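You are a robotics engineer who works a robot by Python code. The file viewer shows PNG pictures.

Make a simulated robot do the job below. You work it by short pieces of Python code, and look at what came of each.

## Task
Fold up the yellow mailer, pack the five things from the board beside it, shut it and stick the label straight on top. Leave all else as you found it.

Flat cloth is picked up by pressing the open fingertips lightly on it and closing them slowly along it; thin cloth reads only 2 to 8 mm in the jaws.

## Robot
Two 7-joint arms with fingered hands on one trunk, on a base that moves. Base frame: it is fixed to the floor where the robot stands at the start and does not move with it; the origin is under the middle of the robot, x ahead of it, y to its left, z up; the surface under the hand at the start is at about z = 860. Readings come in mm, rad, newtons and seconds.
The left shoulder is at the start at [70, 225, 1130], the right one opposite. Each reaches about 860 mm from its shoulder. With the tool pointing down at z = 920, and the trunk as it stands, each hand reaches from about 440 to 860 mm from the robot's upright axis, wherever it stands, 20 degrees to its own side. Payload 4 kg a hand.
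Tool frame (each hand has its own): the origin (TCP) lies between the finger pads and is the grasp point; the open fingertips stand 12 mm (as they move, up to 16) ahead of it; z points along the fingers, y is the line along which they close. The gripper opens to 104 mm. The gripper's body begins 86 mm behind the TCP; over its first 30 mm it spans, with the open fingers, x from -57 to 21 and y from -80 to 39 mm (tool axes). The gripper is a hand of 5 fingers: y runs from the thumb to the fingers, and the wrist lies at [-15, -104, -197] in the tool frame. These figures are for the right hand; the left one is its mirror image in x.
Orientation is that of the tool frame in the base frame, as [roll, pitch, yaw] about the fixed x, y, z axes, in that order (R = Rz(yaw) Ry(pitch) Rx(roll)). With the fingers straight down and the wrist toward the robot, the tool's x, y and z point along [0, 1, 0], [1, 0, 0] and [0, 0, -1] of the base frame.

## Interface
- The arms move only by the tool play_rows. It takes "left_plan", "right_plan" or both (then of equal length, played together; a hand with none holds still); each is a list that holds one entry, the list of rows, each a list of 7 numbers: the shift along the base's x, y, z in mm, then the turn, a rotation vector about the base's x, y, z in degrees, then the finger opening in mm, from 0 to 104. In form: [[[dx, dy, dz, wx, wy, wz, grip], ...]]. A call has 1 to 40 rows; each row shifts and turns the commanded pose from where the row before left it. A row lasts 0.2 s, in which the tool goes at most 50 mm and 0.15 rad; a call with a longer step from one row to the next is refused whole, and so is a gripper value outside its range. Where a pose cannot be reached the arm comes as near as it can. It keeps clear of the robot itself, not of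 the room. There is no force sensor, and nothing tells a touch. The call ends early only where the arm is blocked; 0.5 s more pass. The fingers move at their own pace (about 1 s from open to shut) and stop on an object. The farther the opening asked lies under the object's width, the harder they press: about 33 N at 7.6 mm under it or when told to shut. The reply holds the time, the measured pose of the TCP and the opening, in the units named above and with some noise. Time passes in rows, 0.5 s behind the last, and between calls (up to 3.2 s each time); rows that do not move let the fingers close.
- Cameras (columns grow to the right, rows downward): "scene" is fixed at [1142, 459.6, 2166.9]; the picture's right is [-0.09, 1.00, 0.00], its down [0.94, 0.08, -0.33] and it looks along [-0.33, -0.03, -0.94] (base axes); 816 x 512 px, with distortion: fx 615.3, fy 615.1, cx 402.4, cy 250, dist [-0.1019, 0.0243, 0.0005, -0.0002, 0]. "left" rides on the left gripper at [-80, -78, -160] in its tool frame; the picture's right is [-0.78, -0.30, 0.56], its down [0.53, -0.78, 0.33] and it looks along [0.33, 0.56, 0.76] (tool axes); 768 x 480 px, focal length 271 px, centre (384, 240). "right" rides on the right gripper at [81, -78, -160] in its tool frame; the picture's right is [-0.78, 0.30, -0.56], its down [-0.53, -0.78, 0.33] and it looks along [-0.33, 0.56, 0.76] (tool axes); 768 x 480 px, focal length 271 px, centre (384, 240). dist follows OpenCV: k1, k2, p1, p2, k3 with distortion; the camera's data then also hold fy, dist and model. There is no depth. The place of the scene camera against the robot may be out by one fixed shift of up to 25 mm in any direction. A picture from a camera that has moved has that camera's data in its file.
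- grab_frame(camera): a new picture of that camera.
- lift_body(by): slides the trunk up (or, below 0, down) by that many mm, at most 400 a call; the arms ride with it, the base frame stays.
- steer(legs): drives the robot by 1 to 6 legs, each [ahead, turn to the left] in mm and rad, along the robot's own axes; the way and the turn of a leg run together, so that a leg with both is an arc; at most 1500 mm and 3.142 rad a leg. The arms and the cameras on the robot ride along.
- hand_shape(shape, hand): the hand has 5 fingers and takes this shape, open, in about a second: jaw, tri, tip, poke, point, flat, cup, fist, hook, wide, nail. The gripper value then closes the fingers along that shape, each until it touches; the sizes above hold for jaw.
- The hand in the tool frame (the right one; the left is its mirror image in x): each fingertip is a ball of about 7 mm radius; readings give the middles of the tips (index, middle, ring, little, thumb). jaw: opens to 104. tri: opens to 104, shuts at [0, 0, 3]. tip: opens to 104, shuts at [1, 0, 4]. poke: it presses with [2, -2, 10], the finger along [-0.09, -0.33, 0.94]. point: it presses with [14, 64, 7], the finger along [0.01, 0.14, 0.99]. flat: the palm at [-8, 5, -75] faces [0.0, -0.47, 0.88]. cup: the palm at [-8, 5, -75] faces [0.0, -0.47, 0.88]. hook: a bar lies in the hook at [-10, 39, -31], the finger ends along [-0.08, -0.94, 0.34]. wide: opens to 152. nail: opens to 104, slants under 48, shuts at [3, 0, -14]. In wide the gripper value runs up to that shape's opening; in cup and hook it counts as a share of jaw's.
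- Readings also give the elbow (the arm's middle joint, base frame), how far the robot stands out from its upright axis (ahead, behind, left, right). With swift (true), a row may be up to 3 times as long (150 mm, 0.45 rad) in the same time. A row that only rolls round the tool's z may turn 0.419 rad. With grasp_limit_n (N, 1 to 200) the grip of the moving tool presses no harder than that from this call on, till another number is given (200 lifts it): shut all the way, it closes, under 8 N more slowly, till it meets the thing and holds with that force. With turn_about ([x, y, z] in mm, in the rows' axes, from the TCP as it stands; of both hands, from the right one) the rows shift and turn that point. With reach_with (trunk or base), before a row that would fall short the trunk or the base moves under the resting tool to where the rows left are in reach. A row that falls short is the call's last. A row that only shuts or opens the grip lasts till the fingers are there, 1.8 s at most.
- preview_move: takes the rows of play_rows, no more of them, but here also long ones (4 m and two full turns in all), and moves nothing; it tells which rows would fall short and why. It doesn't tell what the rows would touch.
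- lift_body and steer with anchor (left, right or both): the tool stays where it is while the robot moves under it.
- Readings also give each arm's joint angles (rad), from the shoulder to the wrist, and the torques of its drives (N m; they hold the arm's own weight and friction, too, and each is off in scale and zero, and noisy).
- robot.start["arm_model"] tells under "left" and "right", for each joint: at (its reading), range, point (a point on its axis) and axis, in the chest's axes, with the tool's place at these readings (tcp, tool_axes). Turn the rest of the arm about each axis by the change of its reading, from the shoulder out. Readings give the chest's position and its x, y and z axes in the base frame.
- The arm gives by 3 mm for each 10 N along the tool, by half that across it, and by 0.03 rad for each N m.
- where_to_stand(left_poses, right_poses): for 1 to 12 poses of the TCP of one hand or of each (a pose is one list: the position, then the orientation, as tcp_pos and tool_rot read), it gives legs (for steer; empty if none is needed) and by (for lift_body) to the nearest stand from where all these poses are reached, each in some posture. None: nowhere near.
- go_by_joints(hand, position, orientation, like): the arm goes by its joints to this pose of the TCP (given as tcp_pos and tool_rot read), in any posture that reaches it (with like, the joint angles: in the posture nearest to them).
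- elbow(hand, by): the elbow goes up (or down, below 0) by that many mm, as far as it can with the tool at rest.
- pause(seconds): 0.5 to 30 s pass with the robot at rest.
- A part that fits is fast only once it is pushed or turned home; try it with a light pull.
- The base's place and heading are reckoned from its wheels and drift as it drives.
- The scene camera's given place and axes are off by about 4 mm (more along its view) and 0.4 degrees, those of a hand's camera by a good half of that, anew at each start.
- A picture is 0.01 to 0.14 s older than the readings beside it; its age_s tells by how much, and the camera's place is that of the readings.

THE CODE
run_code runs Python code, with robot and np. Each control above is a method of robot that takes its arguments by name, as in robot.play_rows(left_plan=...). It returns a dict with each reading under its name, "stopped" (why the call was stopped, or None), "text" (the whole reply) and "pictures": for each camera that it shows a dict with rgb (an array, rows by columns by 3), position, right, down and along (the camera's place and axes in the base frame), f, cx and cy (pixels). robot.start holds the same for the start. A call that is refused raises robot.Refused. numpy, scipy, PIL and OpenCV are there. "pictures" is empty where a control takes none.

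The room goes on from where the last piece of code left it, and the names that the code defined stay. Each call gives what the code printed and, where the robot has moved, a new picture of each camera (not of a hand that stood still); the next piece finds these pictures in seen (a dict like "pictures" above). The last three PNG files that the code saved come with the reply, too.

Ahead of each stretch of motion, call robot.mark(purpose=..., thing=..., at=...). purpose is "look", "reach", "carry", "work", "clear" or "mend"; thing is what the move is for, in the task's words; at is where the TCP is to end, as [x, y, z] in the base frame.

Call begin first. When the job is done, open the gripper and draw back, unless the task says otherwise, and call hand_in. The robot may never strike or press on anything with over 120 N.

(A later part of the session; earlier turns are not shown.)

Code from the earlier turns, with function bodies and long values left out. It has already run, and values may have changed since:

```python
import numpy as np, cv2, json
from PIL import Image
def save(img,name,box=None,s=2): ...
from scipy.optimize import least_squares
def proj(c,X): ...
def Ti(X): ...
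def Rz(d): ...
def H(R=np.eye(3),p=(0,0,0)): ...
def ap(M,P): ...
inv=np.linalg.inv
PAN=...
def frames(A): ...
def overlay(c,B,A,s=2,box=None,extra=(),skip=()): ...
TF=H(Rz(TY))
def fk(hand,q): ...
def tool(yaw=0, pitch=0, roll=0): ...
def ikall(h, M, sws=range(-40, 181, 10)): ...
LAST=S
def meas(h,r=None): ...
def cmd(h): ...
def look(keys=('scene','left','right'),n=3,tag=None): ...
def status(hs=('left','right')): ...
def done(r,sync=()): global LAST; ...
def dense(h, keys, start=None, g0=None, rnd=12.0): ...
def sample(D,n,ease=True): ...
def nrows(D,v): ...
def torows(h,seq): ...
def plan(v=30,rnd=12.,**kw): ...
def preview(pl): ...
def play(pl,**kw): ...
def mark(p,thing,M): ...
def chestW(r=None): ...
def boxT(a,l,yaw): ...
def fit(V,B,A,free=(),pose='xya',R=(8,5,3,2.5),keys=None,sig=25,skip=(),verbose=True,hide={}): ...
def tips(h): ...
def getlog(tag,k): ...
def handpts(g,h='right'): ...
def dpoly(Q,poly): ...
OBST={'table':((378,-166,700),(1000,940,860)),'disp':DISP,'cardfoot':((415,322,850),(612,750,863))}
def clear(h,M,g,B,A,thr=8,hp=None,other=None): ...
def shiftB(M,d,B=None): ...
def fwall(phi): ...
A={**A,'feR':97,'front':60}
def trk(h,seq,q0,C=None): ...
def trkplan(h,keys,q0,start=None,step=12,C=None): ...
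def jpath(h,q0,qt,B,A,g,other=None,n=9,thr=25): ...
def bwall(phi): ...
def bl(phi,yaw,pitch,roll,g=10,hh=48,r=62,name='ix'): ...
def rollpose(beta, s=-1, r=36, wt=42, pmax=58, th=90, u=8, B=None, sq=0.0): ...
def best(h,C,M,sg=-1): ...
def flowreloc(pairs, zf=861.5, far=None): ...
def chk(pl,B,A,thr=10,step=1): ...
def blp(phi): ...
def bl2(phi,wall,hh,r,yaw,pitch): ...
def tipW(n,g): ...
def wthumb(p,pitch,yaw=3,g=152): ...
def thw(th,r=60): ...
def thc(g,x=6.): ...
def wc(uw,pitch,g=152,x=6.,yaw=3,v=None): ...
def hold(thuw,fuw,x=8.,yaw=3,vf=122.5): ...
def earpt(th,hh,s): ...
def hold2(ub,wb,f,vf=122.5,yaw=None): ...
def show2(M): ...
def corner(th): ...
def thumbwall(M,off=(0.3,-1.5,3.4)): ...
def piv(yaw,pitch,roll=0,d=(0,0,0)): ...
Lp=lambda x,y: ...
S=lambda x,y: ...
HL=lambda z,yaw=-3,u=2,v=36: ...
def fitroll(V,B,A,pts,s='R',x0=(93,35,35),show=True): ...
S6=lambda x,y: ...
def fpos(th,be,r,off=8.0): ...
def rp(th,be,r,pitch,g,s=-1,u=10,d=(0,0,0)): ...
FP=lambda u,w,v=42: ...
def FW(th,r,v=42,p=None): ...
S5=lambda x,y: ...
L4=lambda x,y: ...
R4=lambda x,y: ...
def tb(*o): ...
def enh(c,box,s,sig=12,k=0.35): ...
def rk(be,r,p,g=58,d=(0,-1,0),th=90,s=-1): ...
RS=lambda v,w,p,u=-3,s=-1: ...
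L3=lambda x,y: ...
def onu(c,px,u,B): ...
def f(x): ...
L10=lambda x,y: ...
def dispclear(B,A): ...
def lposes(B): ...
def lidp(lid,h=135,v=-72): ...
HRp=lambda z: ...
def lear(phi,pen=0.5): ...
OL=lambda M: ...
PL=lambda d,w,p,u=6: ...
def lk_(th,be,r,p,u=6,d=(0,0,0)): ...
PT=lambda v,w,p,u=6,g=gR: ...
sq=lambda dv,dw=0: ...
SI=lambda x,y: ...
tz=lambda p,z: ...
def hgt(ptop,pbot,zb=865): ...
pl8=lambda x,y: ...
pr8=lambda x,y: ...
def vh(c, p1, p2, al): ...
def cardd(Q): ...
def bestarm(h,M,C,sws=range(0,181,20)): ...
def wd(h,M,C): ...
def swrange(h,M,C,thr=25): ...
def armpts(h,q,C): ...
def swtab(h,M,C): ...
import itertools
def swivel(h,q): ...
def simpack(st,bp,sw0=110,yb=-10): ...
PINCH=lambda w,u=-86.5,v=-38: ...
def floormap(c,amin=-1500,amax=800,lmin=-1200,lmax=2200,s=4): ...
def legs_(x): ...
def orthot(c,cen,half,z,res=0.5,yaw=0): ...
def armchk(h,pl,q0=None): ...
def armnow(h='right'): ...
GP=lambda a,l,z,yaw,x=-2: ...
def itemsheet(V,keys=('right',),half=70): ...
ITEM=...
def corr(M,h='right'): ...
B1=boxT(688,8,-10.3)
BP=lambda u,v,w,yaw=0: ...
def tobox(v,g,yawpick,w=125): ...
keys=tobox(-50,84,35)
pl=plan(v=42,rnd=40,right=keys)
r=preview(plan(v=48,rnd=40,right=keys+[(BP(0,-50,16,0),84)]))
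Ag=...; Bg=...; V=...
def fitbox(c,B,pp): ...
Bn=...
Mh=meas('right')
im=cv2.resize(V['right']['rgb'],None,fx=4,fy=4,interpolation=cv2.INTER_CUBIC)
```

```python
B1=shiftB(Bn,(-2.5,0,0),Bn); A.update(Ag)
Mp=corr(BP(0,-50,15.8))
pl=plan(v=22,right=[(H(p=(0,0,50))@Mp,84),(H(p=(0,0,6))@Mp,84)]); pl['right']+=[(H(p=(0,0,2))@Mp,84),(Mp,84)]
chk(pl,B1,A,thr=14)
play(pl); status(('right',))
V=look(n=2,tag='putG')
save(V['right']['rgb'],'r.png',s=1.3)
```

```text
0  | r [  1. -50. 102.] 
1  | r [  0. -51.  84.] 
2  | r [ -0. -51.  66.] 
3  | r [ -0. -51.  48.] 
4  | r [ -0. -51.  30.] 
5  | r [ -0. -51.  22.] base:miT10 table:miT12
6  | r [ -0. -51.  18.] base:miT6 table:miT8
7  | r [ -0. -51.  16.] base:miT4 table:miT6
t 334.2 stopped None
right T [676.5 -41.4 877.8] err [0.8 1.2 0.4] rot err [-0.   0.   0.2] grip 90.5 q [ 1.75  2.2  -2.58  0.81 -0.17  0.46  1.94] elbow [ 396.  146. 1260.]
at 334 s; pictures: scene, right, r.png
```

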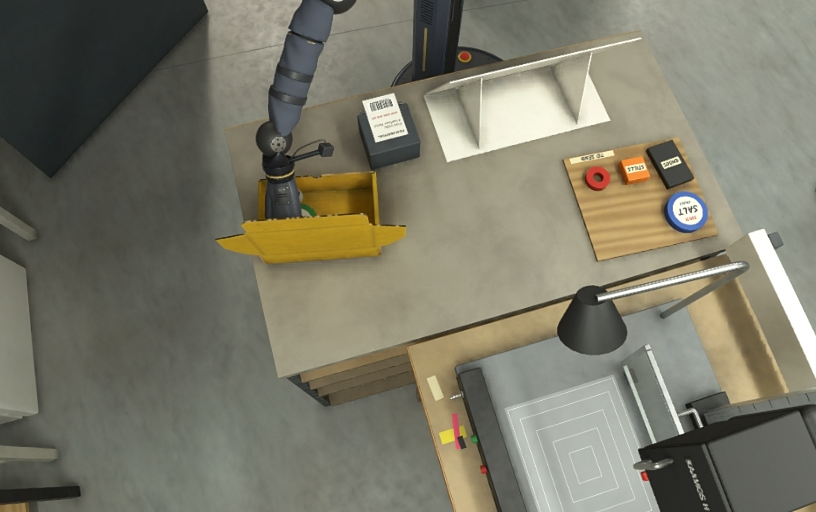

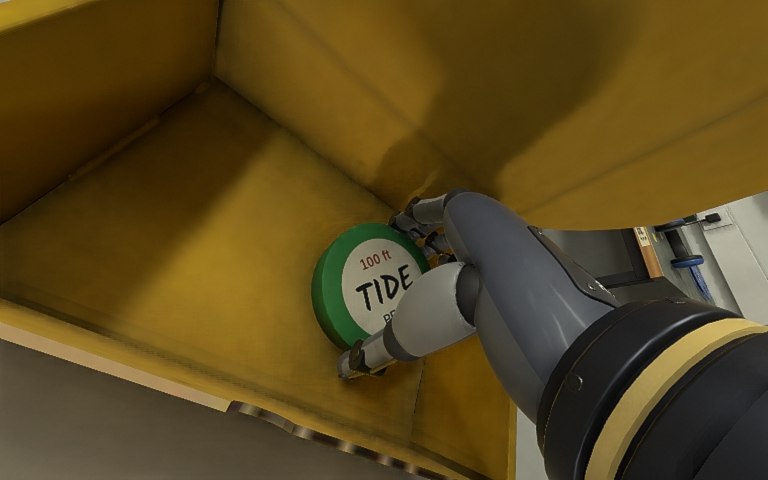

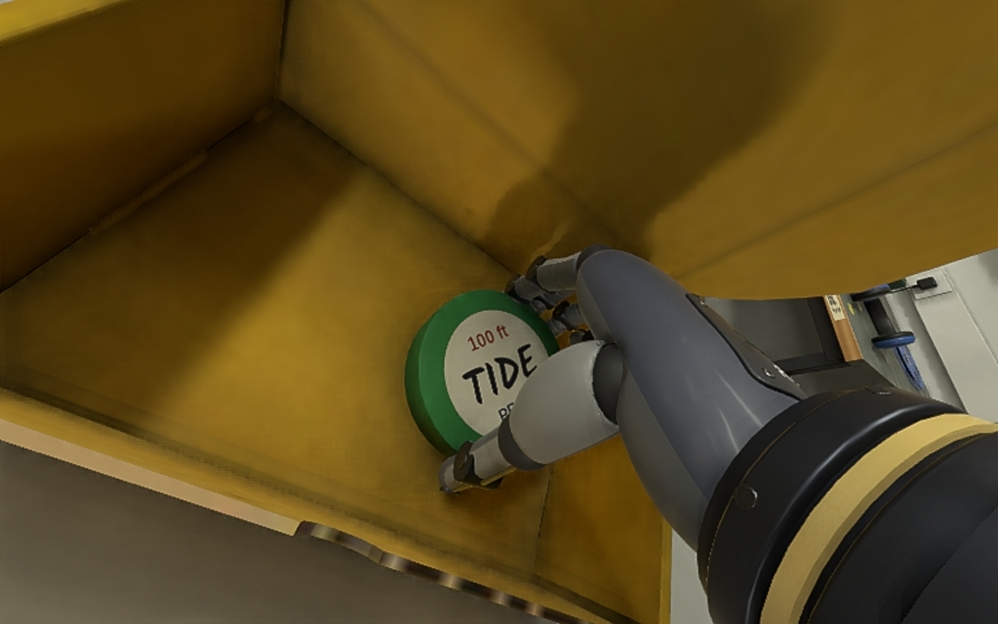

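```python
def toboard(n,yaw,g,g0,zh=975):
    M=cmd('right'); p=ap(inv(B1),M[:3,3]); a,l=ITEM[n][:2]
    return [(BP(p[0]-2,p[1],112),g0),(BP(-20,p[1]+60,140),g0),(BP(-22,200,155,3),g0),(GP(745,400,1040,min(yaw-20,30)),(g+g0)/2),(GP(a-35,l-90,1030,yaw-10),g),(GP(a,l,zh,yaw),g)]
mark('clear','green can TIDE',BP(0,-50,112))
play({'right':[(cmd('right'),106)]})
keys=toboard('blue',40,116,106)
pl=plan(v=44,rnd=35,right=keys); Q=armchk('right',pl); chk(pl,B1,A,thr=18); r=preview(pl)
Q2=armchk('right',{'right':[(GP(885.5,819,z,40),120) for z in (950,925,900,880)]},Q[-1])
```

```text
sw/card 136/214 138/229 140/245 142/254 144/245 146/215 148/180 150/146 151/117 151/96 151/83 150/80 150/85 150/95 150/105 151/113 153/123 155/133 157/143 160/154 160/165 156/175 152/181 150/180 149/177 149/177 err 64.66 q [-1.1   2.52  0.28  1.4   1.17 -0.17  1.39]
0  | r [ -1. -51.  35.] front:thT15 brR:liM18 inR:liM16
1  | r [ -2. -50.  67.] front:thT15
2  | r [ -5. -40. 102.] 
3  | r [-12. -15. 125.] 
4  | r [-18.  21. 138.] 
5  | r [-20.  61. 144.] 
6  | r [-21. 102. 147.] 
7  | r [-21. 143. 151.] 
8  | r [-22. 184. 154.] 
9  | r [-21. 226. 158.] 
10  | r [-21. 266. 163.] 
11  | r [-20. 307. 168.] 
12  | r [-20. 348. 173.] 
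13  | r [-18. 389. 176.] 
14  | r [-15. 430. 177.] 
15  | r [-11. 471. 177.] 
16  | r [ -6. 512. 175.] 
17  | r [ -1. 553. 174.] 
18  | r [  3. 594. 173.] 
19  | r [  8. 635. 172.] 
20  | r [ 13. 676. 170.] 
21  | r [ 18. 717. 167.] 
22  | r [ 23. 755. 157.] 
23  | r [ 29. 791. 139.] 
24  | r [ 34. 820. 123.] 
25  | r [ 37. 836. 114.] 
26 rows: right hand would fall short: row 25, 26 (row 25: joint 1, 2 at its end (1 is at the shoulder); short by 35.0 mm and 0.052 rad; another posture of the arm reaches the last pose; with reach_with the robot looks for a place from which the rows are in reach)
right fingertips at the last pose, as now bent (base frame): [[574.0, 1129.0, 973.0], [589.0, 1120.0, 972.0], [604.0, 1112.0, 975.0], [615.0, 1101.0, 993.0], [519.0, 1022.0, 974.0]]
sw/card 151/168 152/160 153/153 154/149 err 133.12 q [-1.1   2.52  0.18  1.51  0.33 -0.18  2.25]
at 335 s; pictures: scene, right
```

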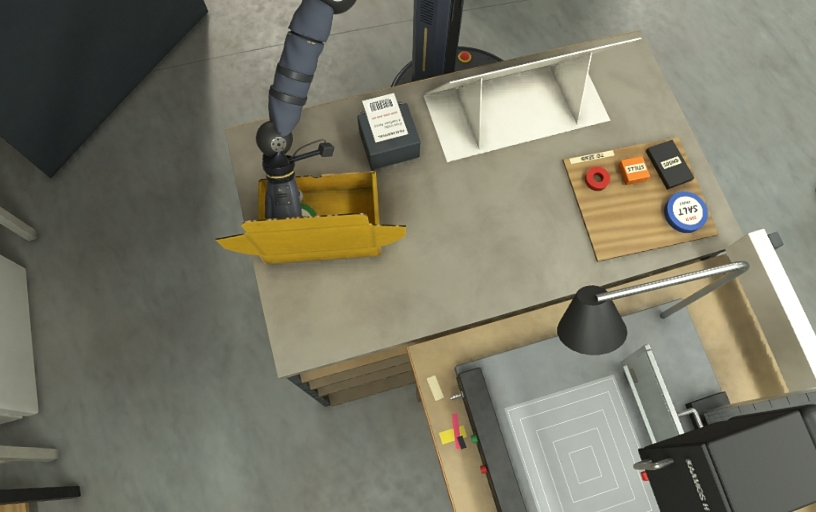

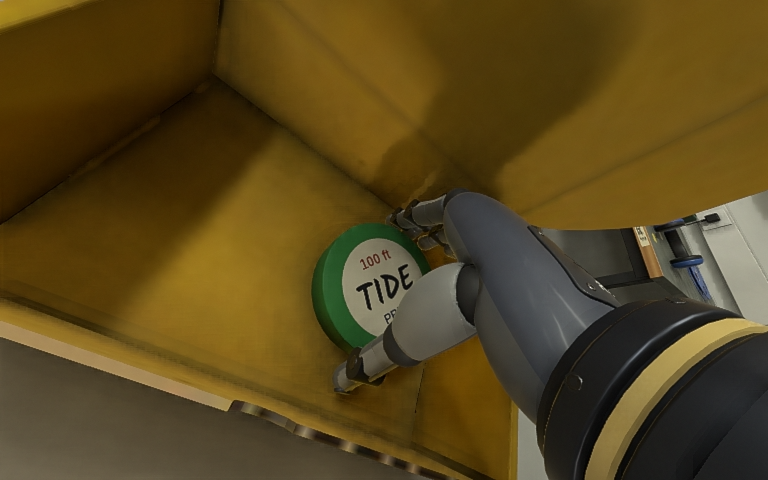

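```python
C=chestW()
def simpath(keys,start,q,v=44):
    D=dense('right',keys,start=start,rnd=35); n=nrows(D,v); seq=[m for m,g in sample(D,n)]
    Q,E=trk('right',seq,q,C); cl=min((cardd(P)-R).min() for P,R in (armpts('right',x,C) for x in Q))
    return Q,E.max(),cl
PK={'green':35,'blue':40,'black':94.6,'orange':87.7,'ring':60}
def back_keys(n,v0,yv,zv):
    a,l=ITEM[n][:2]; y=PK[n]
    return [(BP(-20,v0+60,140),100),(BP(-22,200,150,yv*0.3),100),(GP(745,400,zv,yv),100),(GP(a-35,l-90,1020,y-10),100),(GP(a,l,975,y),100)]
def fwd_keys(n,v,yv,zv):
    a,l=ITEM[n][:2]; y=PK[n]
    return [(GP(a,l,925,y),84),(GP(a-25,l-60,1005,y-8),84),(GP(745,400,zv,yv),84),(BP(-22,190,148,yv*0.3),84),(BP(-6,v+15,135),84),(BP(-2,v,110),84)]
def cycle(sw0,yb,yf,zv=1025):
    M=BP(-2,-50,112); so=[x for x in ikall('right',inv(C)@M,(sw0,)) if x[1][0]>0 and x[1][5]<0.3 and abs(x[1][4])<2]
    if not so: print('none'); return
    q=so[0][1]; v0=-50; s=f'sw0 {sw0} yb {yb} yf {yf}: '
    for n,v in (('blue',51),('black',-48),('ring',-48),('orange',51)):
        k=back_keys(n,v0,yb,zv); Q,e,cl=simpath(k,M,q); q=Q[-1]; M=k[-1][0]
        Mp=GP(*ITEM[n][:2],878,PK[n]); Q,e2,cl2=simpath([(Mp,90)],M,q); q=Q[-1]
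        s+=f' | {n} {swivel("right",q):.0f}/{min(cl,cl2):.0f}'+('!' if max(e,e2)>1 else '')
        k=fwd_keys(n,v,yf,zv); Q,e,cl=simpath(k,Mp,q); q=Q[-1]; M=k[-1][0]; v0=v
        Q3,e3,_=simpath([(BP(0,v,16),90),(M,90)],M,q); q=Q3[-1]
        s+=f' box {swivel("right",q):.0f}/{cl:.0f}'+('!' if max(e,e3)>1 else '')
    print(s)
for sw0 in (100,85):
    for yb,yf in ((10,10),(30,30),(0,30),(30,0)): cycle(sw0,yb,yf)
```

```text
sw0 100 yb 10 yf 10:  | blue 108/60 box 111/68 | black 100/55 box 94/65 | ring 116/67 box 94/67 | orange 108/67 box 108/68
sw0 100 yb 30 yf 30:  | blue 102/52 box 112/64 | black 96/49 box 95/59 | ring 114/65 box 95/69 | orange 106/73 box 109/79
sw0 100 yb 0 yf 30:  | blue 110/63 box 105/74 | black 102/59 box 94/70 | ring 116/63 box 94/71 | orange 109/64 box 103/78
sw0 100 yb 30 yf 0:  | blue 102/52 box 118/64 | black 94/42 box 145/53 | ring 158/79! box 121/65! | orange 161/79! box -158/64!
sw0 85 yb 10 yf 10:  | blue 109/62 box 110/68 | black 100/56 box 94/66 | ring 116/67 box 94/67 | orange 108/67 box 108/68
sw0 85 yb 30 yf 30:  | blue 104/55 box 110/66 | black 97/50 box 94/60 | ring 114/65 box 95/69 | orange 106/73 box 109/79
sw0 85 yb 0 yf 30:  | blue 111/64 box 103/77 | black 102/59 box 94/70 | ring 116/63 box 94/71 | orange 109/64 box 103/78
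sw0 85 yb 30 yf 0:  | blue 104/55 box 117/64 | black 94/43 box 145/54 | ring 158/79! box 121/65! | orange 161/79! box -158/64!
at 335 s; pictures: none, as the robot has not moved
```

```python
pl=plan(v=30,right=[(BP(-2,-51,112),106)]); play(pl); status(('right',)); armnow()
q=LAST['right_joint angles']; so=[x for x in ikall('right',inv(chestW())@meas('right'),(92,)) if x[1][0]>0]
zt=ap(chestW(),so[0][2])[2]; dz=zt-LAST['right_elbow'][2]; print('elbow by',dz)
done(robot.elbow(hand='right',by=float(round(dz)))); status(('right',)); armnow()
keys=back_keys('blue',-50,10,1025); keys=[(M,g) for (M,_),g in zip(keys,(106,106,110,116,116))]
pl=plan(v=44,rnd=35,right=keys); Q=armchk('right',pl); r=preview(pl)
Q2=armchk('right',{'right':[(GP(885.5,819,z,40),120) for z in (950,925,900,880)]},Q[-1])
```

```text
t 337.0 stopped None
right T [674.1 -41.3 973.5] err [0.3 0.4 0.3] rot err [-0.  -0.1  0.2] grip 105.5 q [ 1.34  2.27 -2.25  1.07 -0.22  0.45  2.09] elbow [ 378.  138. 1343.]
now swivel 138 card 245
elbow by -100.98994344914104
t 338.8 stopped None
right T [672.6 -40.1 971.7] err [-1.5  1.  -1.5] rot err [-0.  -0.1  0.2] grip 105.5 q [ 1.85  2.47 -1.87  1.07 -1.39  0.77  2.62] elbow [ 319.  142. 1236.]
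now swivel 90 card 236
sw/card 92/244 103/253 125/235 141/201 151/164 158/130 162/101 163/80 164/69 164/69 164/77 164/86 165/96 166/107 167/118 168/130 164/143 160/156 157/168 152/177 150/178 149/177 149/177 err 65.11 q [-1.1   2.52  0.28  1.4   1.17 -0.17  1.39]
23 rows: right hand would fall short: row 22, 23 (row 22: joint 1, 2 at its end (1 is at the shoulder); short by 34.0 mm and 0.052 rad; another posture of the arm reaches the last pose; with reach_with the robot looks for a place from which the rows are in reach)
right fingertips at the last pose, as now bent (base frame): [[574.0, 1128.0, 973.0], [589.0, 1120.0, 972.0], [604.0, 1112.0, 976.0], [614.0, 1099.0, 993.0], [519.0, 1021.0, 974.0]]
sw/card 151/168 152/161 153/154 154/149 err 133.53 q [-1.1   2.52  0.18  1.51  0.34 -0.18  2.25]
at 339 s; pictures: scene, right
```

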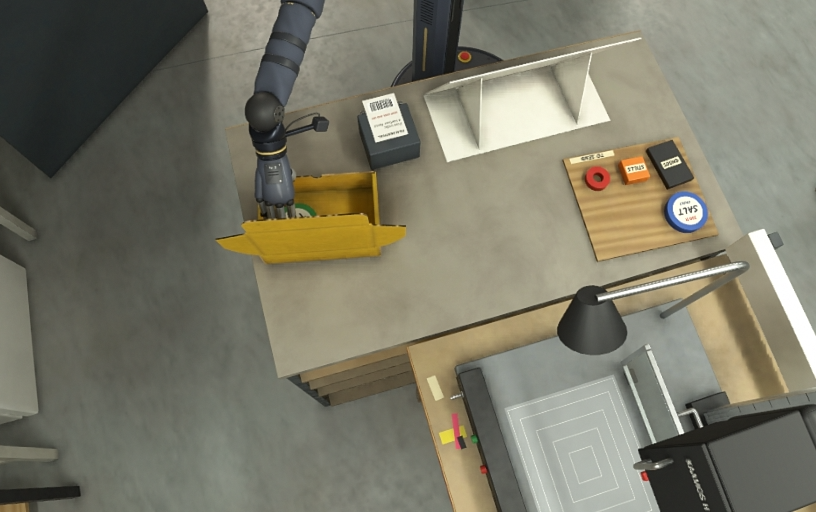

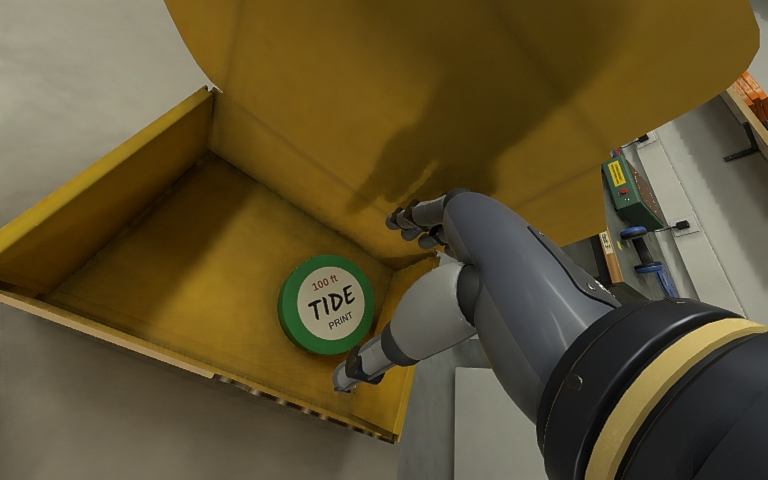

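```python
def jchk(h,q0,qt,g,n=13,thr=45):
    C=chestW()
    for t in np.linspace(0,1,n):
        q=np.array(q0)*(1-t)+np.array(qt)*t; F,pts=fk(h,q); M=C@F; P,R=armpts(h,q,C)
        print(round(t,2),Ti(M[:3,3]).round(),'zdir',(inv(TF)@M)[:3,2].round(2),'arm-card',round((cardd(P)-R).min()),clear(h,M,g,B1,A,thr=thr))
Mh=GP(885.5,819,985,40)
so=[x for x in ikall('right',inv(chestW())@Mh,(104,)) if x[1][0]>0 and x[1][5]<0]; qt=so[0][1]; print(qt.round(2))
jchk('right',LAST['right_joint angles'],qt,106)
```

```text
[ 1.46  0.76 -1.81  1.04  1.31 -0.67  0.58]
0.0 [672. -42. 971.] zdir [ 0. -0. -1.] arm-card 236 front:thT32 back:miT41 lid:riT30 dustR:liT41
0.08 [ 774.    4. 1021.] zdir [ 0.19 -0.02 -0.98] arm-card 220 lid:ixP-9 tuck:liP-10
0.17 [ 862.   62. 1070.] zdir [ 0.36  0.   -0.93] arm-card 203 lid:thM-9 tuck:palm-19 dustL:thP32
0.25 [ 935.  129. 1114.] zdir [ 0.5   0.04 -0.87] arm-card 185 tuck:wrist3
0.33 [ 994.  201. 1149.] zdir [ 0.6   0.07 -0.8 ] arm-card 169 
0.42 [1038.  277. 1172.] zdir [ 0.65  0.11 -0.75] arm-card 154 
0.5 [1069.  354. 1181.] zdir [ 0.67  0.13 -0.73] arm-card 142 
0.58 [1086.  433. 1174.] zdir [ 0.66  0.14 -0.74] arm-card 135 
0.67 [1087.  514. 1152.] zdir [ 0.6   0.15 -0.79] arm-card 133 
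0.75 [1070.  596. 1118.] zdir [ 0.51  0.14 -0.85] arm-card 131 
0.83 [1031.  677. 1075.] zdir [ 0.37  0.12 -0.92] arm-card 126 
0.92 [ 969.  753. 1028.] zdir [ 0.19  0.07 -0.98] arm-card 120 
1.0 [884. 821. 985.] zdir [-0. -0. -1.] arm-card 112
at 339 s; pictures: none, as the robot has not moved
```

```python
C=chestW(); q0=np.array(LAST['right_joint angles'])
def jeval(qa,qb,g=106,n=15):
    P_=[];mins=[];ca=[]
    for t in np.linspace(0,1,n):
        q=qa*(1-t)+qb*t; F,pts=fk('right',q); M=C@F; P_.append(Ti(M[:3,3])); P,R=armpts('right',q,C); ca.append((cardd(P)-R).min()); mins.append(clear('right',M,g,B1,A,thr=35))
    P_=np.array(P_); d=P_[-1]-P_[0]; s=np.clip((P_-P_[0])@d/max(d@d,1),0,1); dev=np.linalg.norm(P_-P_[0]-s[:,None]*d,axis=1).max()
    return round(dev),P_.max(0).round(),round(min(ca)),set(mins)
for W,yaw,pitch,roll in (((660,200,1020),-10,0,0),((700,300,1030),-10,0,0),((700,300,1030),-40,0,0),((740,420,1030),-30,0,0),((780,520,1030),-20,0,0),((720,300,1040),-20,20,0),((740,300,1050),-20,0,20)):
    M1=TF@H(tool(yaw,pitch,roll),W); ks=[(BP(-22,20,140),106),(M1,106)]
    Q,e,cl=simpath(ks,cmd('right'),q0); q1=Q[-1]
    print(W,yaw,pitch,roll,'q',q1.round(2),'sw',round(swivel('right',q1)),'err',round(e,1),'card',round(cl))
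    print('     ->hover',jeval(q1,qt))
```

```text
(660, 200, 1020) -10 0 0 q [ 0.45  2.35 -1.79  2.08 -0.59 -0.3   2.93] sw 163 err 0.0 card 108
     ->hover (176, array([ 900.,  821., 1020.]), 51, {'', 'table:thT4', 'table:miT21', 'table:thT20', 'table:miT4', 'table:thT-8', 'table:thT-5'})
(700, 300, 1030) -10 0 0 q [ 0.    2.34 -1.31  2.21 -0.2  -0.45  2.88] sw 169 err 0.0 card 65
     ->hover (177, array([ 884.,  821., 1030.]), 41, {'', 'table:ixM-8', 'table:miT26', 'table:miT-5', 'table:miT24', 'table:thT-8', 'table:miT1'})
(700, 300, 1030) -40 0 0 q [-0.31  2.42 -1.03  2.24  0.47 -0.55  2.95] sw 176 err 0.0 card 63
     ->hover (182, array([ 884.,  821., 1030.]), 53, {'', 'table:ixT-7', 'table:miM-8', 'table:miT6', 'table:ixM-8', 'table:miT20', 'table:riP-9', 'table:ixP-9'})
(740, 420, 1030) -30 0 0 q [-0.52  2.52 -0.62  2.2   0.74 -0.59  2.81] sw 173 err 0.0 card 62
     ->hover (169, array([ 884.,  821., 1036.]), 66, {'', 'table:miT7', 'table:ixM-8', 'table:miT-7', 'table:miT9'})
(780, 520, 1030) -20 0 0 q [-0.64  2.52 -0.31  2.04  0.99 -0.63  2.5 ] sw 164 err 0.0 card 65
     ->hover (178, array([ 884.,  821., 1060.]), 67, {'', 'table:ixT-7', 'table:miT6', 'table:miT13'})
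(720, 300, 1040) -20 20 0 q [ 0.38  2.16 -1.47  2.34 -0.02 -1.05  2.57] sw 151 err 0.0 card 22
     ->hover (160, array([ 884.,  821., 1040.]), 1, {'', 'table:ixT-7', 'card:wrist7', 'card:wrist17', 'card:wrist-1', 'table:thT25', 'table:ixT4', 'table:miT9'})
(740, 300, 1050) -20 0 20 q [ 0.49  2.29 -1.54  2.07 -0.21 -0.24  2.95] sw 149 err 0.0 card 89
     ->hover (146, array([ 898.,  821., 1050.]), 69, {'', 'table:miT25', 'table:miT28', 'table:thT31', 'table:miT23'})
at 339 s; pictures: none, as the robot has not moved
```

```python
good=[]
for y1,p1,r1,y2 in itertools.product((10,30,50,70),(-20,0,20),(-20,0,20),(20,50)):
    ks=[(B1@H(tool(y1*0.5+5,p1*0.5,r1*0.5),(-25,20,140)),106),(TF@H(tool(y1,p1,r1),(680,210,1020)),106),(GP(745,400,1025,y2),110),(GP(850,730,1020,35),116),(GP(885.5,819,975,40),116)]
    Q,e,cl=simpath(ks,cmd('right'),q0); q1=Q[-1]; sw=[swivel('right',q) for q in Q]
    if e<1 and q1[5]<0 and q1[0]>0: good.append((y1,p1,r1,y2)); print((y1,p1,r1,y2),'q',q1.round(2),'sw',round(min(sw)),round(max(sw)),round(sw[-1]),'card',round(cl),'step',abs(np.diff(Q,axis=0)).max().round(2))
print(len(good))
```

```text
(10, 20, 20, 20) q [ 0.96  0.64 -0.76  1.02  0.77 -1.01  0.3 ] sw 57 136 57 card 12 step 0.53
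(30, 20, -20, 50) q [ 1.22  0.76 -1.37  1.02  1.09 -0.81  0.49] sw 85 135 85 card 71 step 0.77
(30, 20, 0, 20) q [ 0.98  0.66 -0.82  1.02  0.8  -0.99  0.33] sw 60 136 60 card 18 step 0.46
(50, 20, -20, 20) q [ 1.19  0.75 -1.29  1.02  1.05 -0.84  0.47] sw 82 129 82 card 58 step 0.46
4
at 339 s; pictures: none, as the robot has not moved
```

```python
for y1,p1,r1 in ((40,20,-20),(50,20,-20),(40,25,-15)):
    ks=[(B1@H(tool(y1*0.5+5,p1*0.5,r1*0.5),(-28,20,140)),106),(TF@H(tool(y1,p1,r1),(680,215,1020)),106)]
    pl=plan(v=36,rnd=35,right=ks); print((y1,p1,r1)); Q=armchk('right',pl); print(Q[:,4:].round(1).tolist()); print([clear('right',M,g,B1,A,30) for M,g in pl['right']])
    k2=[(GP(745,400,1028,35),110),(GP(850,730,1020,35),116),(GP(885.5,819,975,40),116)]
    Q2,e,cl=simpath(k2,ks[-1][0],Q[-1]); print([round(swivel('right',q)) for q in Q2],round(e,1),round(cl),Q2[-1].round(2))
```

```text
(40, 20, -20)
sw/card 90/240 102/253 115/253 123/253 129/248 132/230 133/208 134/187 133/165 132/148 131/139 err 0.01 q [ 1.24  2.52 -2.13  1.94  0.89  0.33  0.17]
[[-1.4, 0.8, 2.6], [-1.1, 0.6, 2.4], [-0.8, 0.4, 2.1], [-0.3, 0.4, 1.7], [0.0, 0.3, 1.3], [0.3, 0.3, 1.0], [0.6, 0.3, 0.7], [0.7, 0.3, 0.5], [0.8, 0.3, 0.3], [0.9, 0.3, 0.2], [0.9, 0.3, 0.2]]
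['', '', '', '', '', '', '', '', '', '', '']
[130, 128, 126, 126, 123, 118, 113, 108, 104, 100, 96, 93, 90, 88, 87, 85, 85] 0.0 69 [ 1.22  0.76 -1.36  1.02  1.08 -0.82  0.49]
(50, 20, -20)
sw/card 89/239 98/250 111/253 119/253 125/253 128/248 130/230 130/209 129/188 128/171 127/162 err 0.01 q [ 1.31  2.52 -2.11  1.82  0.32  0.47  0.62]
[[-1.4, 0.8, 2.6], [-1.2, 0.7, 2.4], [-0.8, 0.5, 2.1], [-0.4, 0.5, 1.7], [-0.2, 0.5, 1.4], [0.1, 0.5, 1.2], [0.2, 0.5, 1.0], [0.3, 0.5, 0.8], [0.3, 0.5, 0.7], [0.3, 0.5, 0.6], [0.3, 0.5, 0.6]]
['', '', '', '', '', '', '', '', '', '', '']
[127, 129, 131, 135, 139, 140, 137, 131, 120, 98, 82, 73, 66, 61, 58, 55, 54] 0.0 5 [ 0.94  0.63 -0.71  1.02  0.74 -1.03  0.28]
(40, 25, -15)
sw/card 89/240 102/253 115/253 123/253 128/253 131/242 133/223 133/203 132/183 131/167 130/157 err 0.01 q [ 1.29  2.52 -2.16  1.85  0.66  0.46  0.44]
[[-1.4, 0.8, 2.6], [-1.1, 0.6, 2.4], [-0.7, 0.5, 2.0], [-0.2, 0.4, 1.6], [0.1, 0.4, 1.3], [0.3, 0.4, 1.0], [0.5, 0.4, 0.8], [0.6, 0.5, 0.7], [0.6, 0.5, 0.5], [0.7, 0.5, 0.5], [0.7, 0.5, 0.4]]
['', '', '', '', '', '', '', '', '', '', '']
[130, 129, 129, 132, 135, 133, 125, 117, 108, 99, 91, 84, 79, 75, 72, 70, 68] 0.0 36 [ 1.05  0.7  -0.99  1.02  0.9  -0.94  0.39]
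at 339 s; pictures: none, as the robot has not moved
```

```python
y1,p1,r1=40,20,-20
ks=[(B1@H(tool(y1*0.5+5,p1*0.5,r1*0.5),(-28,20,140)),106),(TF@H(tool(y1,p1,r1),(680,215,1020)),110)]
pl=plan(v=36,rnd=35,right=ks)
mark('reach','blue can SALT',GP(885.5,819,880,40))
play(pl); status(('right',)); armnow()
for y2,p2 in ((35,0),(20,0),(10,0),(25,-8)):
    k2=[(TF@H(tool(y2,p2,0),(745,400,1035)),112),(GP(850,730,1025,35),116),(GP(885.5,819,975,40),116)]
    Q2,e,cl=simpath(k2,cmd('right'),LAST['right_joint angles']); print(y2,p2,[round(swivel('right',q)) for q in Q2],round(e,1),round(cl),Q2[-1].round(2))
```

```text
t 341.6 stopped None
right T [ 679.7  214.9 1019.3] err [-0.3 -0.2 -0.7] rot err [-0.1  0.2 -0. ] grip 107.6 q [ 1.34  2.56 -2.12  1.93  0.58  0.27  0.42] elbow [ 282.  139. 1360.]
now swivel 125 card 139
35 0 [126, 126, 128, 131, 134, 129, 122, 115, 107, 99, 91, 85, 80, 77, 74, 72, 71] 0.0 41 [ 1.07  0.71 -1.05  1.02  0.93 -0.92  0.4 ]
20 0 [127, 121, 113, 108, 105, 103, 101, 100, 100, 99, 99, 99, 99, 99, 100, 100, 100] 0.0 61 [ 1.39  0.76 -1.7   1.02  1.25 -0.7   0.56]
10 0 [127, 116, 106, 101, 98, 97, 97, 98, 99, 100, 101, 102, 103, 104, 105, 106, 106] 0.0 55 [ 1.45  0.75 -1.84  1.02  1.32 -0.65  0.59]
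25 -8 [126, 124, 123, 121, 116, 112, 108, 104, 101, 97, 94, 91, 89, 87, 86, 85, 84] 0.0 69 [ 1.21  0.75 -1.35  1.02  1.07 -0.82  0.49]
at 342 s; pictures: scene, right
```

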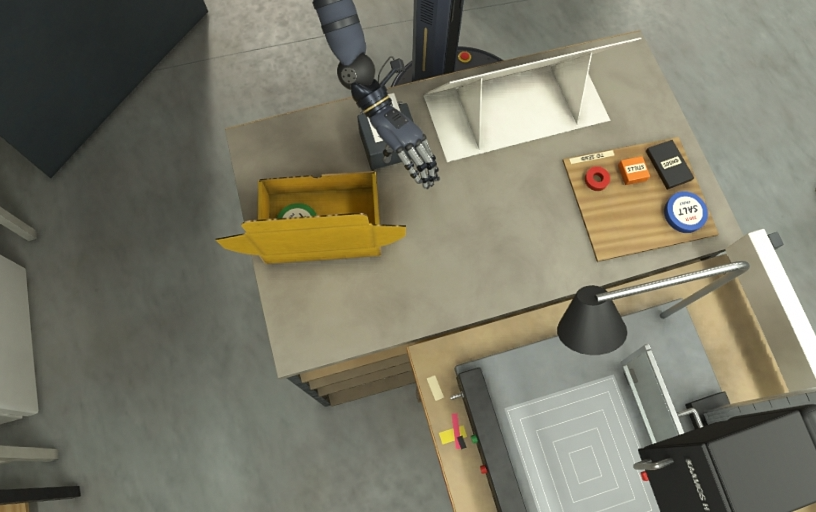

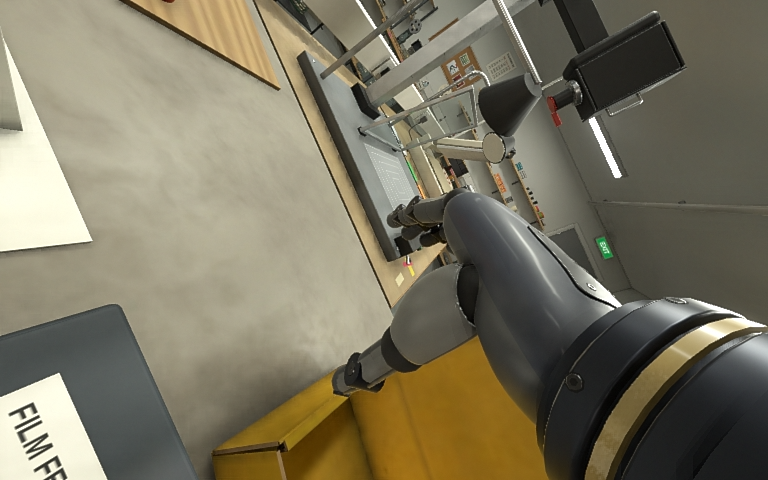

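```python
k2=[(TF@H(tool(18,2,-3),(775,420,1045)),114)]
pl=plan(v=42,rnd=35,right=k2); Q=armchk('right',pl); print([clear('right',M,g,B1,A,70) for M,g in pl['right']])
play(pl); status(('right',)); armnow()
k3=[(GP(860,730,1025,35),116),(GP(885.5,819,960,40),116)]
pl=plan(v=42,rnd=45,right=k3); Q=armchk('right',pl); r=preview(pl)
Q2=armchk('right',{'right':[(GP(885.5,819,z,40),120) for z in (940,920,900,880)]},Q[-1])
```

```text
sw/card 127/122 120/95 111/69 105/56 101/62 98/76 97/88 96/95 err 0.01 q [ 1.62  2.01 -1.84  2.07  0.94 -0.87  0.77]
['outL:thT69 brL:thT69 card:cam54', 'card:cam23', 'card:cam-1', 'card:cam12', 'card:cam37', 'card:cam65', '', '']
t 343.9 stopped None
right T [ 773.2  420.7 1044.1] err [-1.9 -0.  -0.9] rot err [ 0.1 -0.1  0.1] grip 113.7 q [ 1.43  2.   -1.7   2.08  0.95 -0.81  0.83] elbow [ 462.  161. 1319.]
now swivel 101 card 100
sw/card 101/102 100/105 99/109 99/114 98/119 98/124 97/120 97/118 97/115 98/109 98/101 98/92 98/86 err 0.0 q [ 1.35  0.75 -1.66  1.    1.22 -0.69  0.55]
13 rows: every row is in reach
right fingertips at the last pose, as now bent (base frame): [[575.0, 1131.0, 958.0], [590.0, 1123.0, 958.0], [605.0, 1115.0, 962.0], [614.0, 1102.0, 979.0], [517.0, 1018.0, 960.0]]
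sw/card 99/78 99/69 100/60 100/50 err 0.0 q [ 1.2   0.64 -1.66  0.79  1.26 -0.54  0.48]
at 344 s; pictures: scene, right
```

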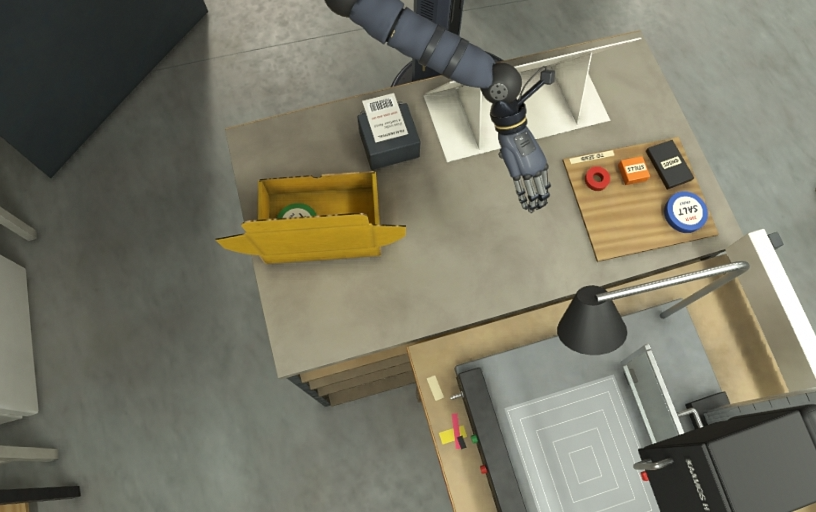

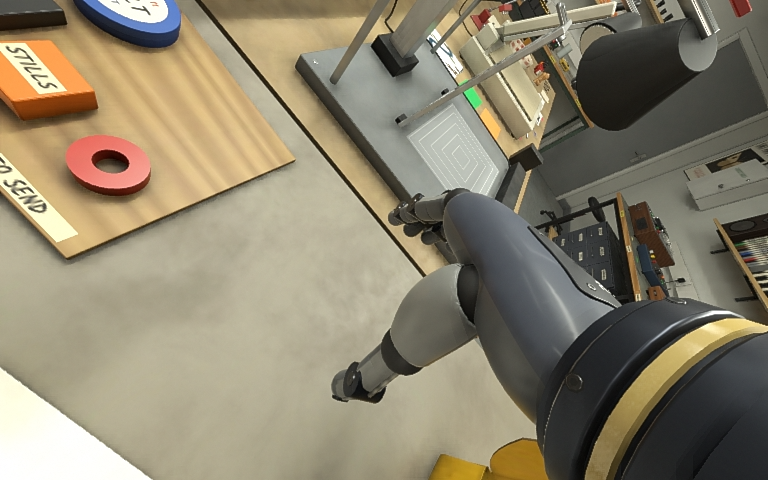

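```python
V=look(n=6,keys=('scene',),tag='cardchk')
a=getlog('preS4','scene')['rgb']; b=V['scene']['rgb']
def shift_at(a,b,x,y,r=9):
    g=lambda im:cv2.cvtColor(im,cv2.COLOR_RGB2GRAY)
    p1,st,_=cv2.calcOpticalFlowPyrLK(g(a),g(b),np.float32([[[x,y]]]),None,winSize=(2*r+1,2*r+1),maxLevel=1); return (p1[0,0]-[x,y]).round(2)
print([shift_at(a,b,*p) for p in ((447,160),(610,120),(640,40),(384,118),(480,148),(581,124))])
save(np.vstack([a[20:180,400:660],b[20:180,400:660]]),'s.png',s=3)
```

```text
[array([ 0.07, -0.09]), array([-0.  , -0.01]), array([-0.02,  0.02]), array([-0.01,  0.07]), array([-0.01,  0.03]), array([0.01, 0.  ])]
at 344 s; pictures: s.png
```

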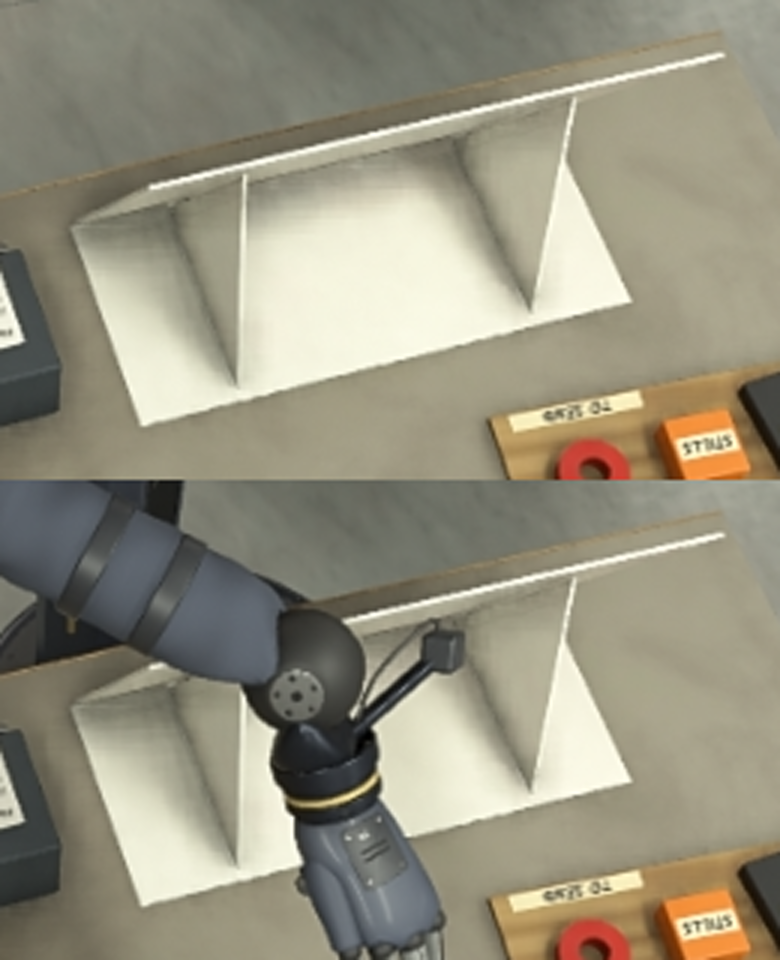

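```python
def segd(Q,p0,p1):
    p0,p1=np.array(p0,float),np.array(p1,float); d=p1-p0; s=np.clip((Q-p0)@d/(d@d),0,1); return np.linalg.norm(Q-p0-s[:,None]*d,axis=1)
def cardd(Q):
    q=Q[:,[0,2]]; d=np.minimum(segd(q,(415,860),(565,1126)),segd(q,(565,1126),(612,862)))
    return np.hypot(d,np.maximum(np.maximum(322-Q[:,1],Q[:,1]-750),0))
def gate(pl,hand=30,arm=35,box=8,Bx=None,Ax=None,skip=(),verbose=True):
    ok=True; C=chestW(); Bx=B1 if Bx is None else Bx; F=frames(A if Ax is None else Ax)
    for h in pl:
        Q,E=trk(h,[M for M,g in pl[h]],LAST[h+'_joint angles']); ca=min((cardd(P)-R).min() for P,R in (armpts(h,q,C) for q in Q))
        ch=1e9; cb=(1e9,''); cd=1e9; lo,hi=map(np.array,OBST['disp'])
        for M,g in pl[h]:
            Pn,Rn,Nn=handpts(g,h); Wp=ap(M,Pn); Tq=ap(inv(TF),Wp); ch=min(ch,(cardd(Tq)-Rn).min())
            cd=min(cd,(np.linalg.norm(np.maximum(np.maximum(lo-Tq,Tq-hi),0),axis=1)-Rn).min())
            for k in PAN:
                if k=='base' or k in skip: continue
                d=dpoly(ap(inv(Bx@F[k]),Wp),PAN[k])-Rn
                if d.min()<cb[0]: cb=(round(float(d.min())),k+':'+Nn[d.argmin()])
        if verbose: print(h,'arm-card',round(ca),'hand-card',round(ch),'disp',round(cd),'box',cb,'ikerr',E.max().round(1),'sw',round(swivel(h,Q[-1])),'q',Q[-1].round(2))
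        ok&=ca>arm and ch>hand and cb[0]>=box and (cd>5 or 'disp' in skip)
    n=len(next(iter(pl.values()))); st=int(np.ceil(n/40)); idx=sorted(set(list(range(st-1,n,st))+[n-1]))[-40:]
    r=robot.preview_move(**{h+'_plan':[torows(h,[s[i] for i in idx])] for h,s in pl.items()})
    if 'every row is in reach' not in r['text']: print(r['text'][:400]); ok=False
    if not ok: print('GATE: not played')
    return ok
pl=plan(v=42,rnd=45,right=k3)
if gate(pl):
    play(pl); status(('right',)); armnow()
    Mg=corr(GP(885.5,819,880,40)); pl=plan(v=22,right=[(Mg,116)])
    V=look(n=3,tag='hovBl'); itemsheet(V)
```

```text
right arm-card 86 hand-card 104 disp 220 box (232, 'dustL:palm') ikerr 0.0 sw 98 q [ 1.35  0.75 -1.66  1.    1.22 -0.69  0.55]
t 347.0 stopped None
right T [885.7 820.9 961.4] err [1.2 0.9 1.4] rot err [-0.1  0.2  0. ] grip 114.5 q [ 1.35  0.74 -1.69  0.98  1.25 -0.67  0.55] elbow [ 652.  501. 1255.]
now swivel 100 card 91
at 347 s; pictures: scene, right, o.png
```

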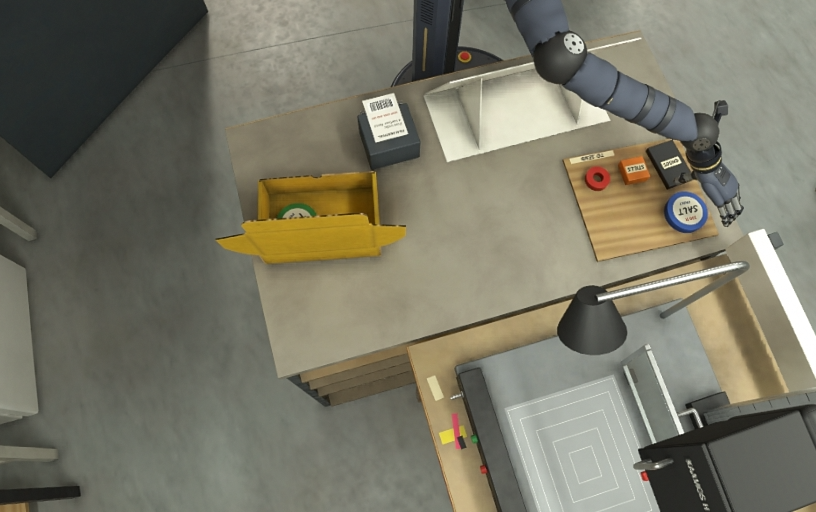

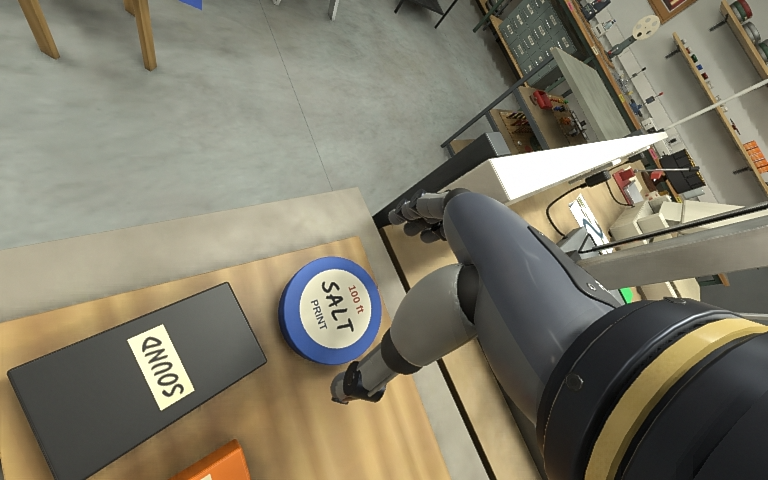

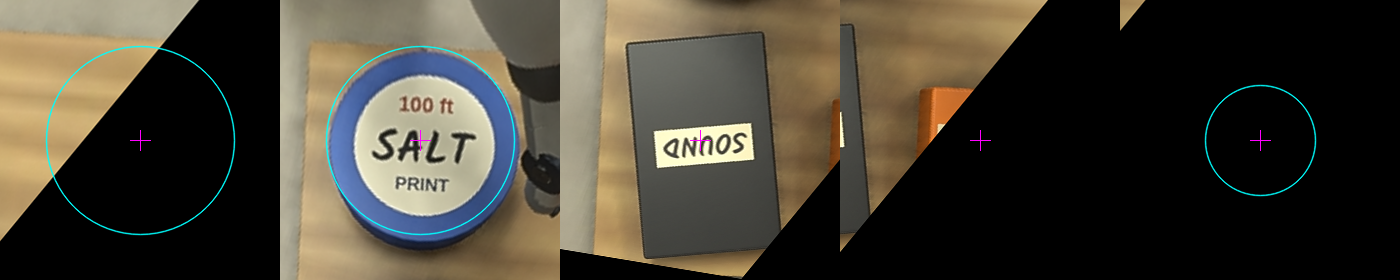

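```python
ITEM['blue']=(883.3,817,94,24); ITEM['black']=(758.7,832.7,68.5,17)
Mg=corr(GP(883.3,817,880,40)); pl=plan(v=22,right=[(H(p=(0,0,35))@Mg,116),(Mg,116)])
if gate(pl):
    play(pl); play({'right':[(Mg,84)]}); status(('right',)); armnow(); print(ap(inv(meas('right')),np.array(tips('right'))).round(1))
    zg=meas('right')[2,3]
    keys=[(M,84) for M,g in fwd_keys('blue',51,10,1025)]
    pl=plan(v=42,rnd=40,right=keys)
    if 85<LAST['right_grip_width']<96 and gate(pl):
        mark('carry','blue can SALT into the yellow mailer',BP(0,51,16))
        play(pl); status(('right',)); armnow()
        V=look(n=3,tag='hovB2'); Image.fromarray(overlay(V['right'],B1,A,1.6)).save('r.png')
        im=orthot(V['right'],Ti(B1[:3,3])[:2],140,886.5,0.5,yaw=np.degrees(np.arctan2((inv(TF)@B1)[1,0],(inv(TF)@B1)[0,0]))).copy(); cv2.circle(im,(280+100,280),94,(0,255,255),1); Image.fromarray(im).save('o.png')
```

```text
right arm-card 55 hand-card 169 disp 500 box (528, 'dustL:wrist') ikerr 0.0 sw 102 q [ 1.21  0.64 -1.7   0.8   1.26 -0.52  0.51]
t 350.0 stopped None
right T [879.6 818.3 881.3] err [-1.  -0.1  2.7] rot err [0.1 0.1 0.2] grip 95.0 q [ 1.23  0.65 -1.72  0.81  1.28 -0.51  0.52] elbow [ 637.  519. 1216.]
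now swivel 104 card 57
[[  7.2  56.7   4. ]
 [-12.1  55.4   5. ]
 [-27.1  50.4   0.2]
 [-42.9  49.  -16.4]
 [ -0.2 -51.8   3.7]]
right arm-card 65 hand-card 61 disp 84 box (39, 'lid:riT') ikerr 0.0 sw 116 q [ 1.48  2.42 -2.04  1.48  1.68 -0.41  0.02]
t 355.5 stopped None
right T [692.3  59.2 971.6] err [-1.4  0.3  0.4] rot err [-0.2 -0.1  0.2] grip 94.2 q [ 1.4   2.4  -2.07  1.49  1.78 -0.33 -0.  ] elbow [ 336.  135. 1340.]
now swivel 122 card 214
at 355 s; pictures: scene, right, r.png, o.png
```

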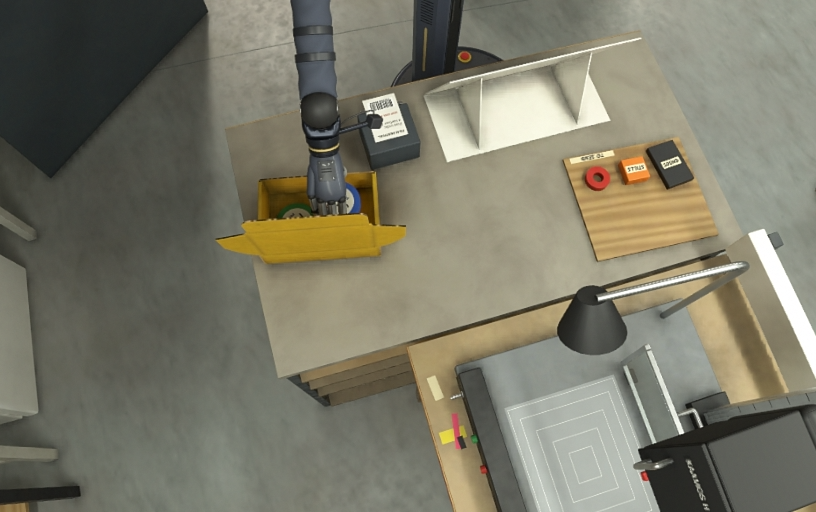

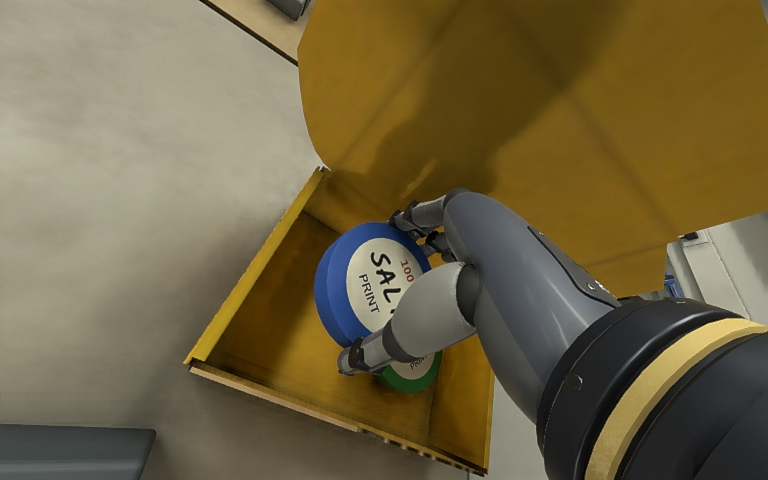

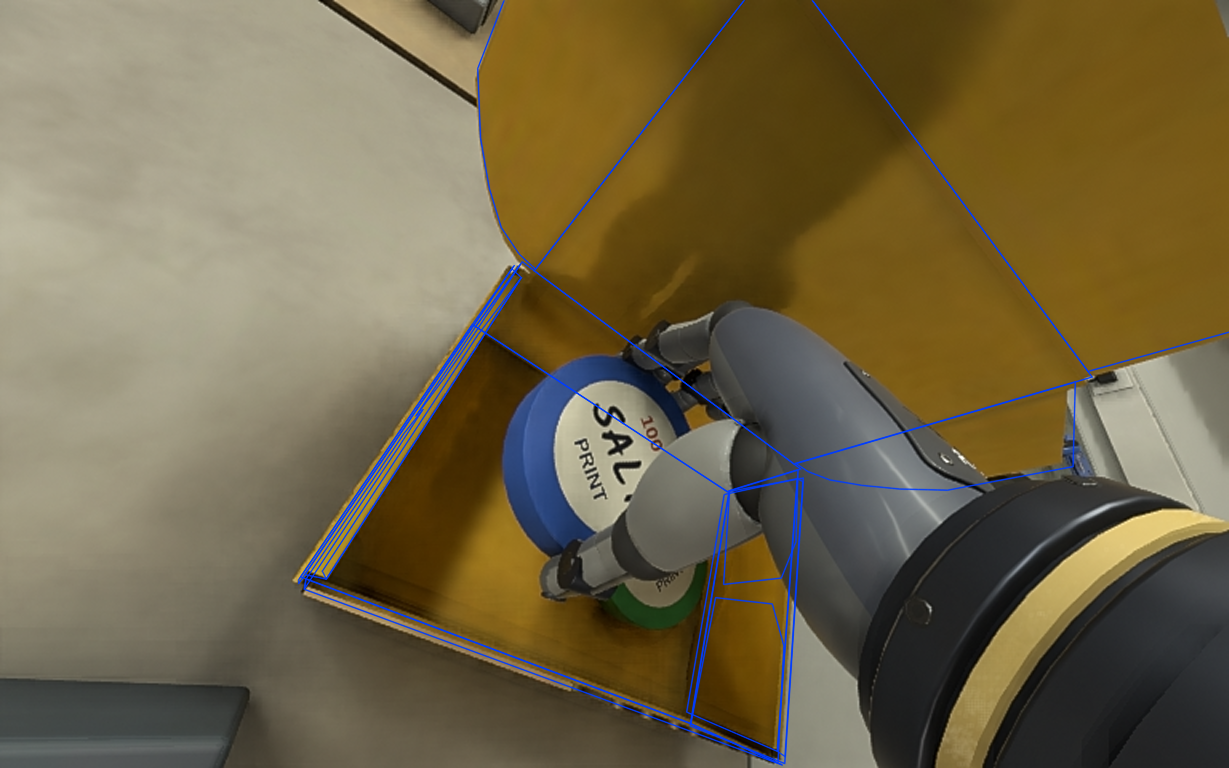

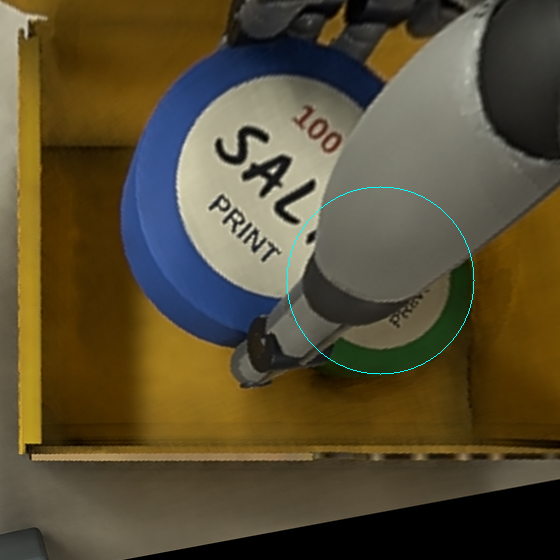

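```python
import inspect
status()
```

```text
t 355.5 stopped None
left T [ 277.1 1036.7 1197.3] err [0.6 1.2 0. ] rot err [0. 0. 0.] grip 44.3 q [ 1.56  1.37 -1.31  2.3   1.53 -0.96  0.28] elbow [-165. 1062. 1312.]
right T [692.3  59.2 971.6] err [-1.4  0.3  0.4] rot err [-0.2 -0.1  0.2] grip 94.2 q [ 1.4   2.4  -2.07  1.49  1.78 -0.33 -0.  ] elbow [ 336.  135. 1340.]
at 355 s; pictures: none, as the robot has not moved
```

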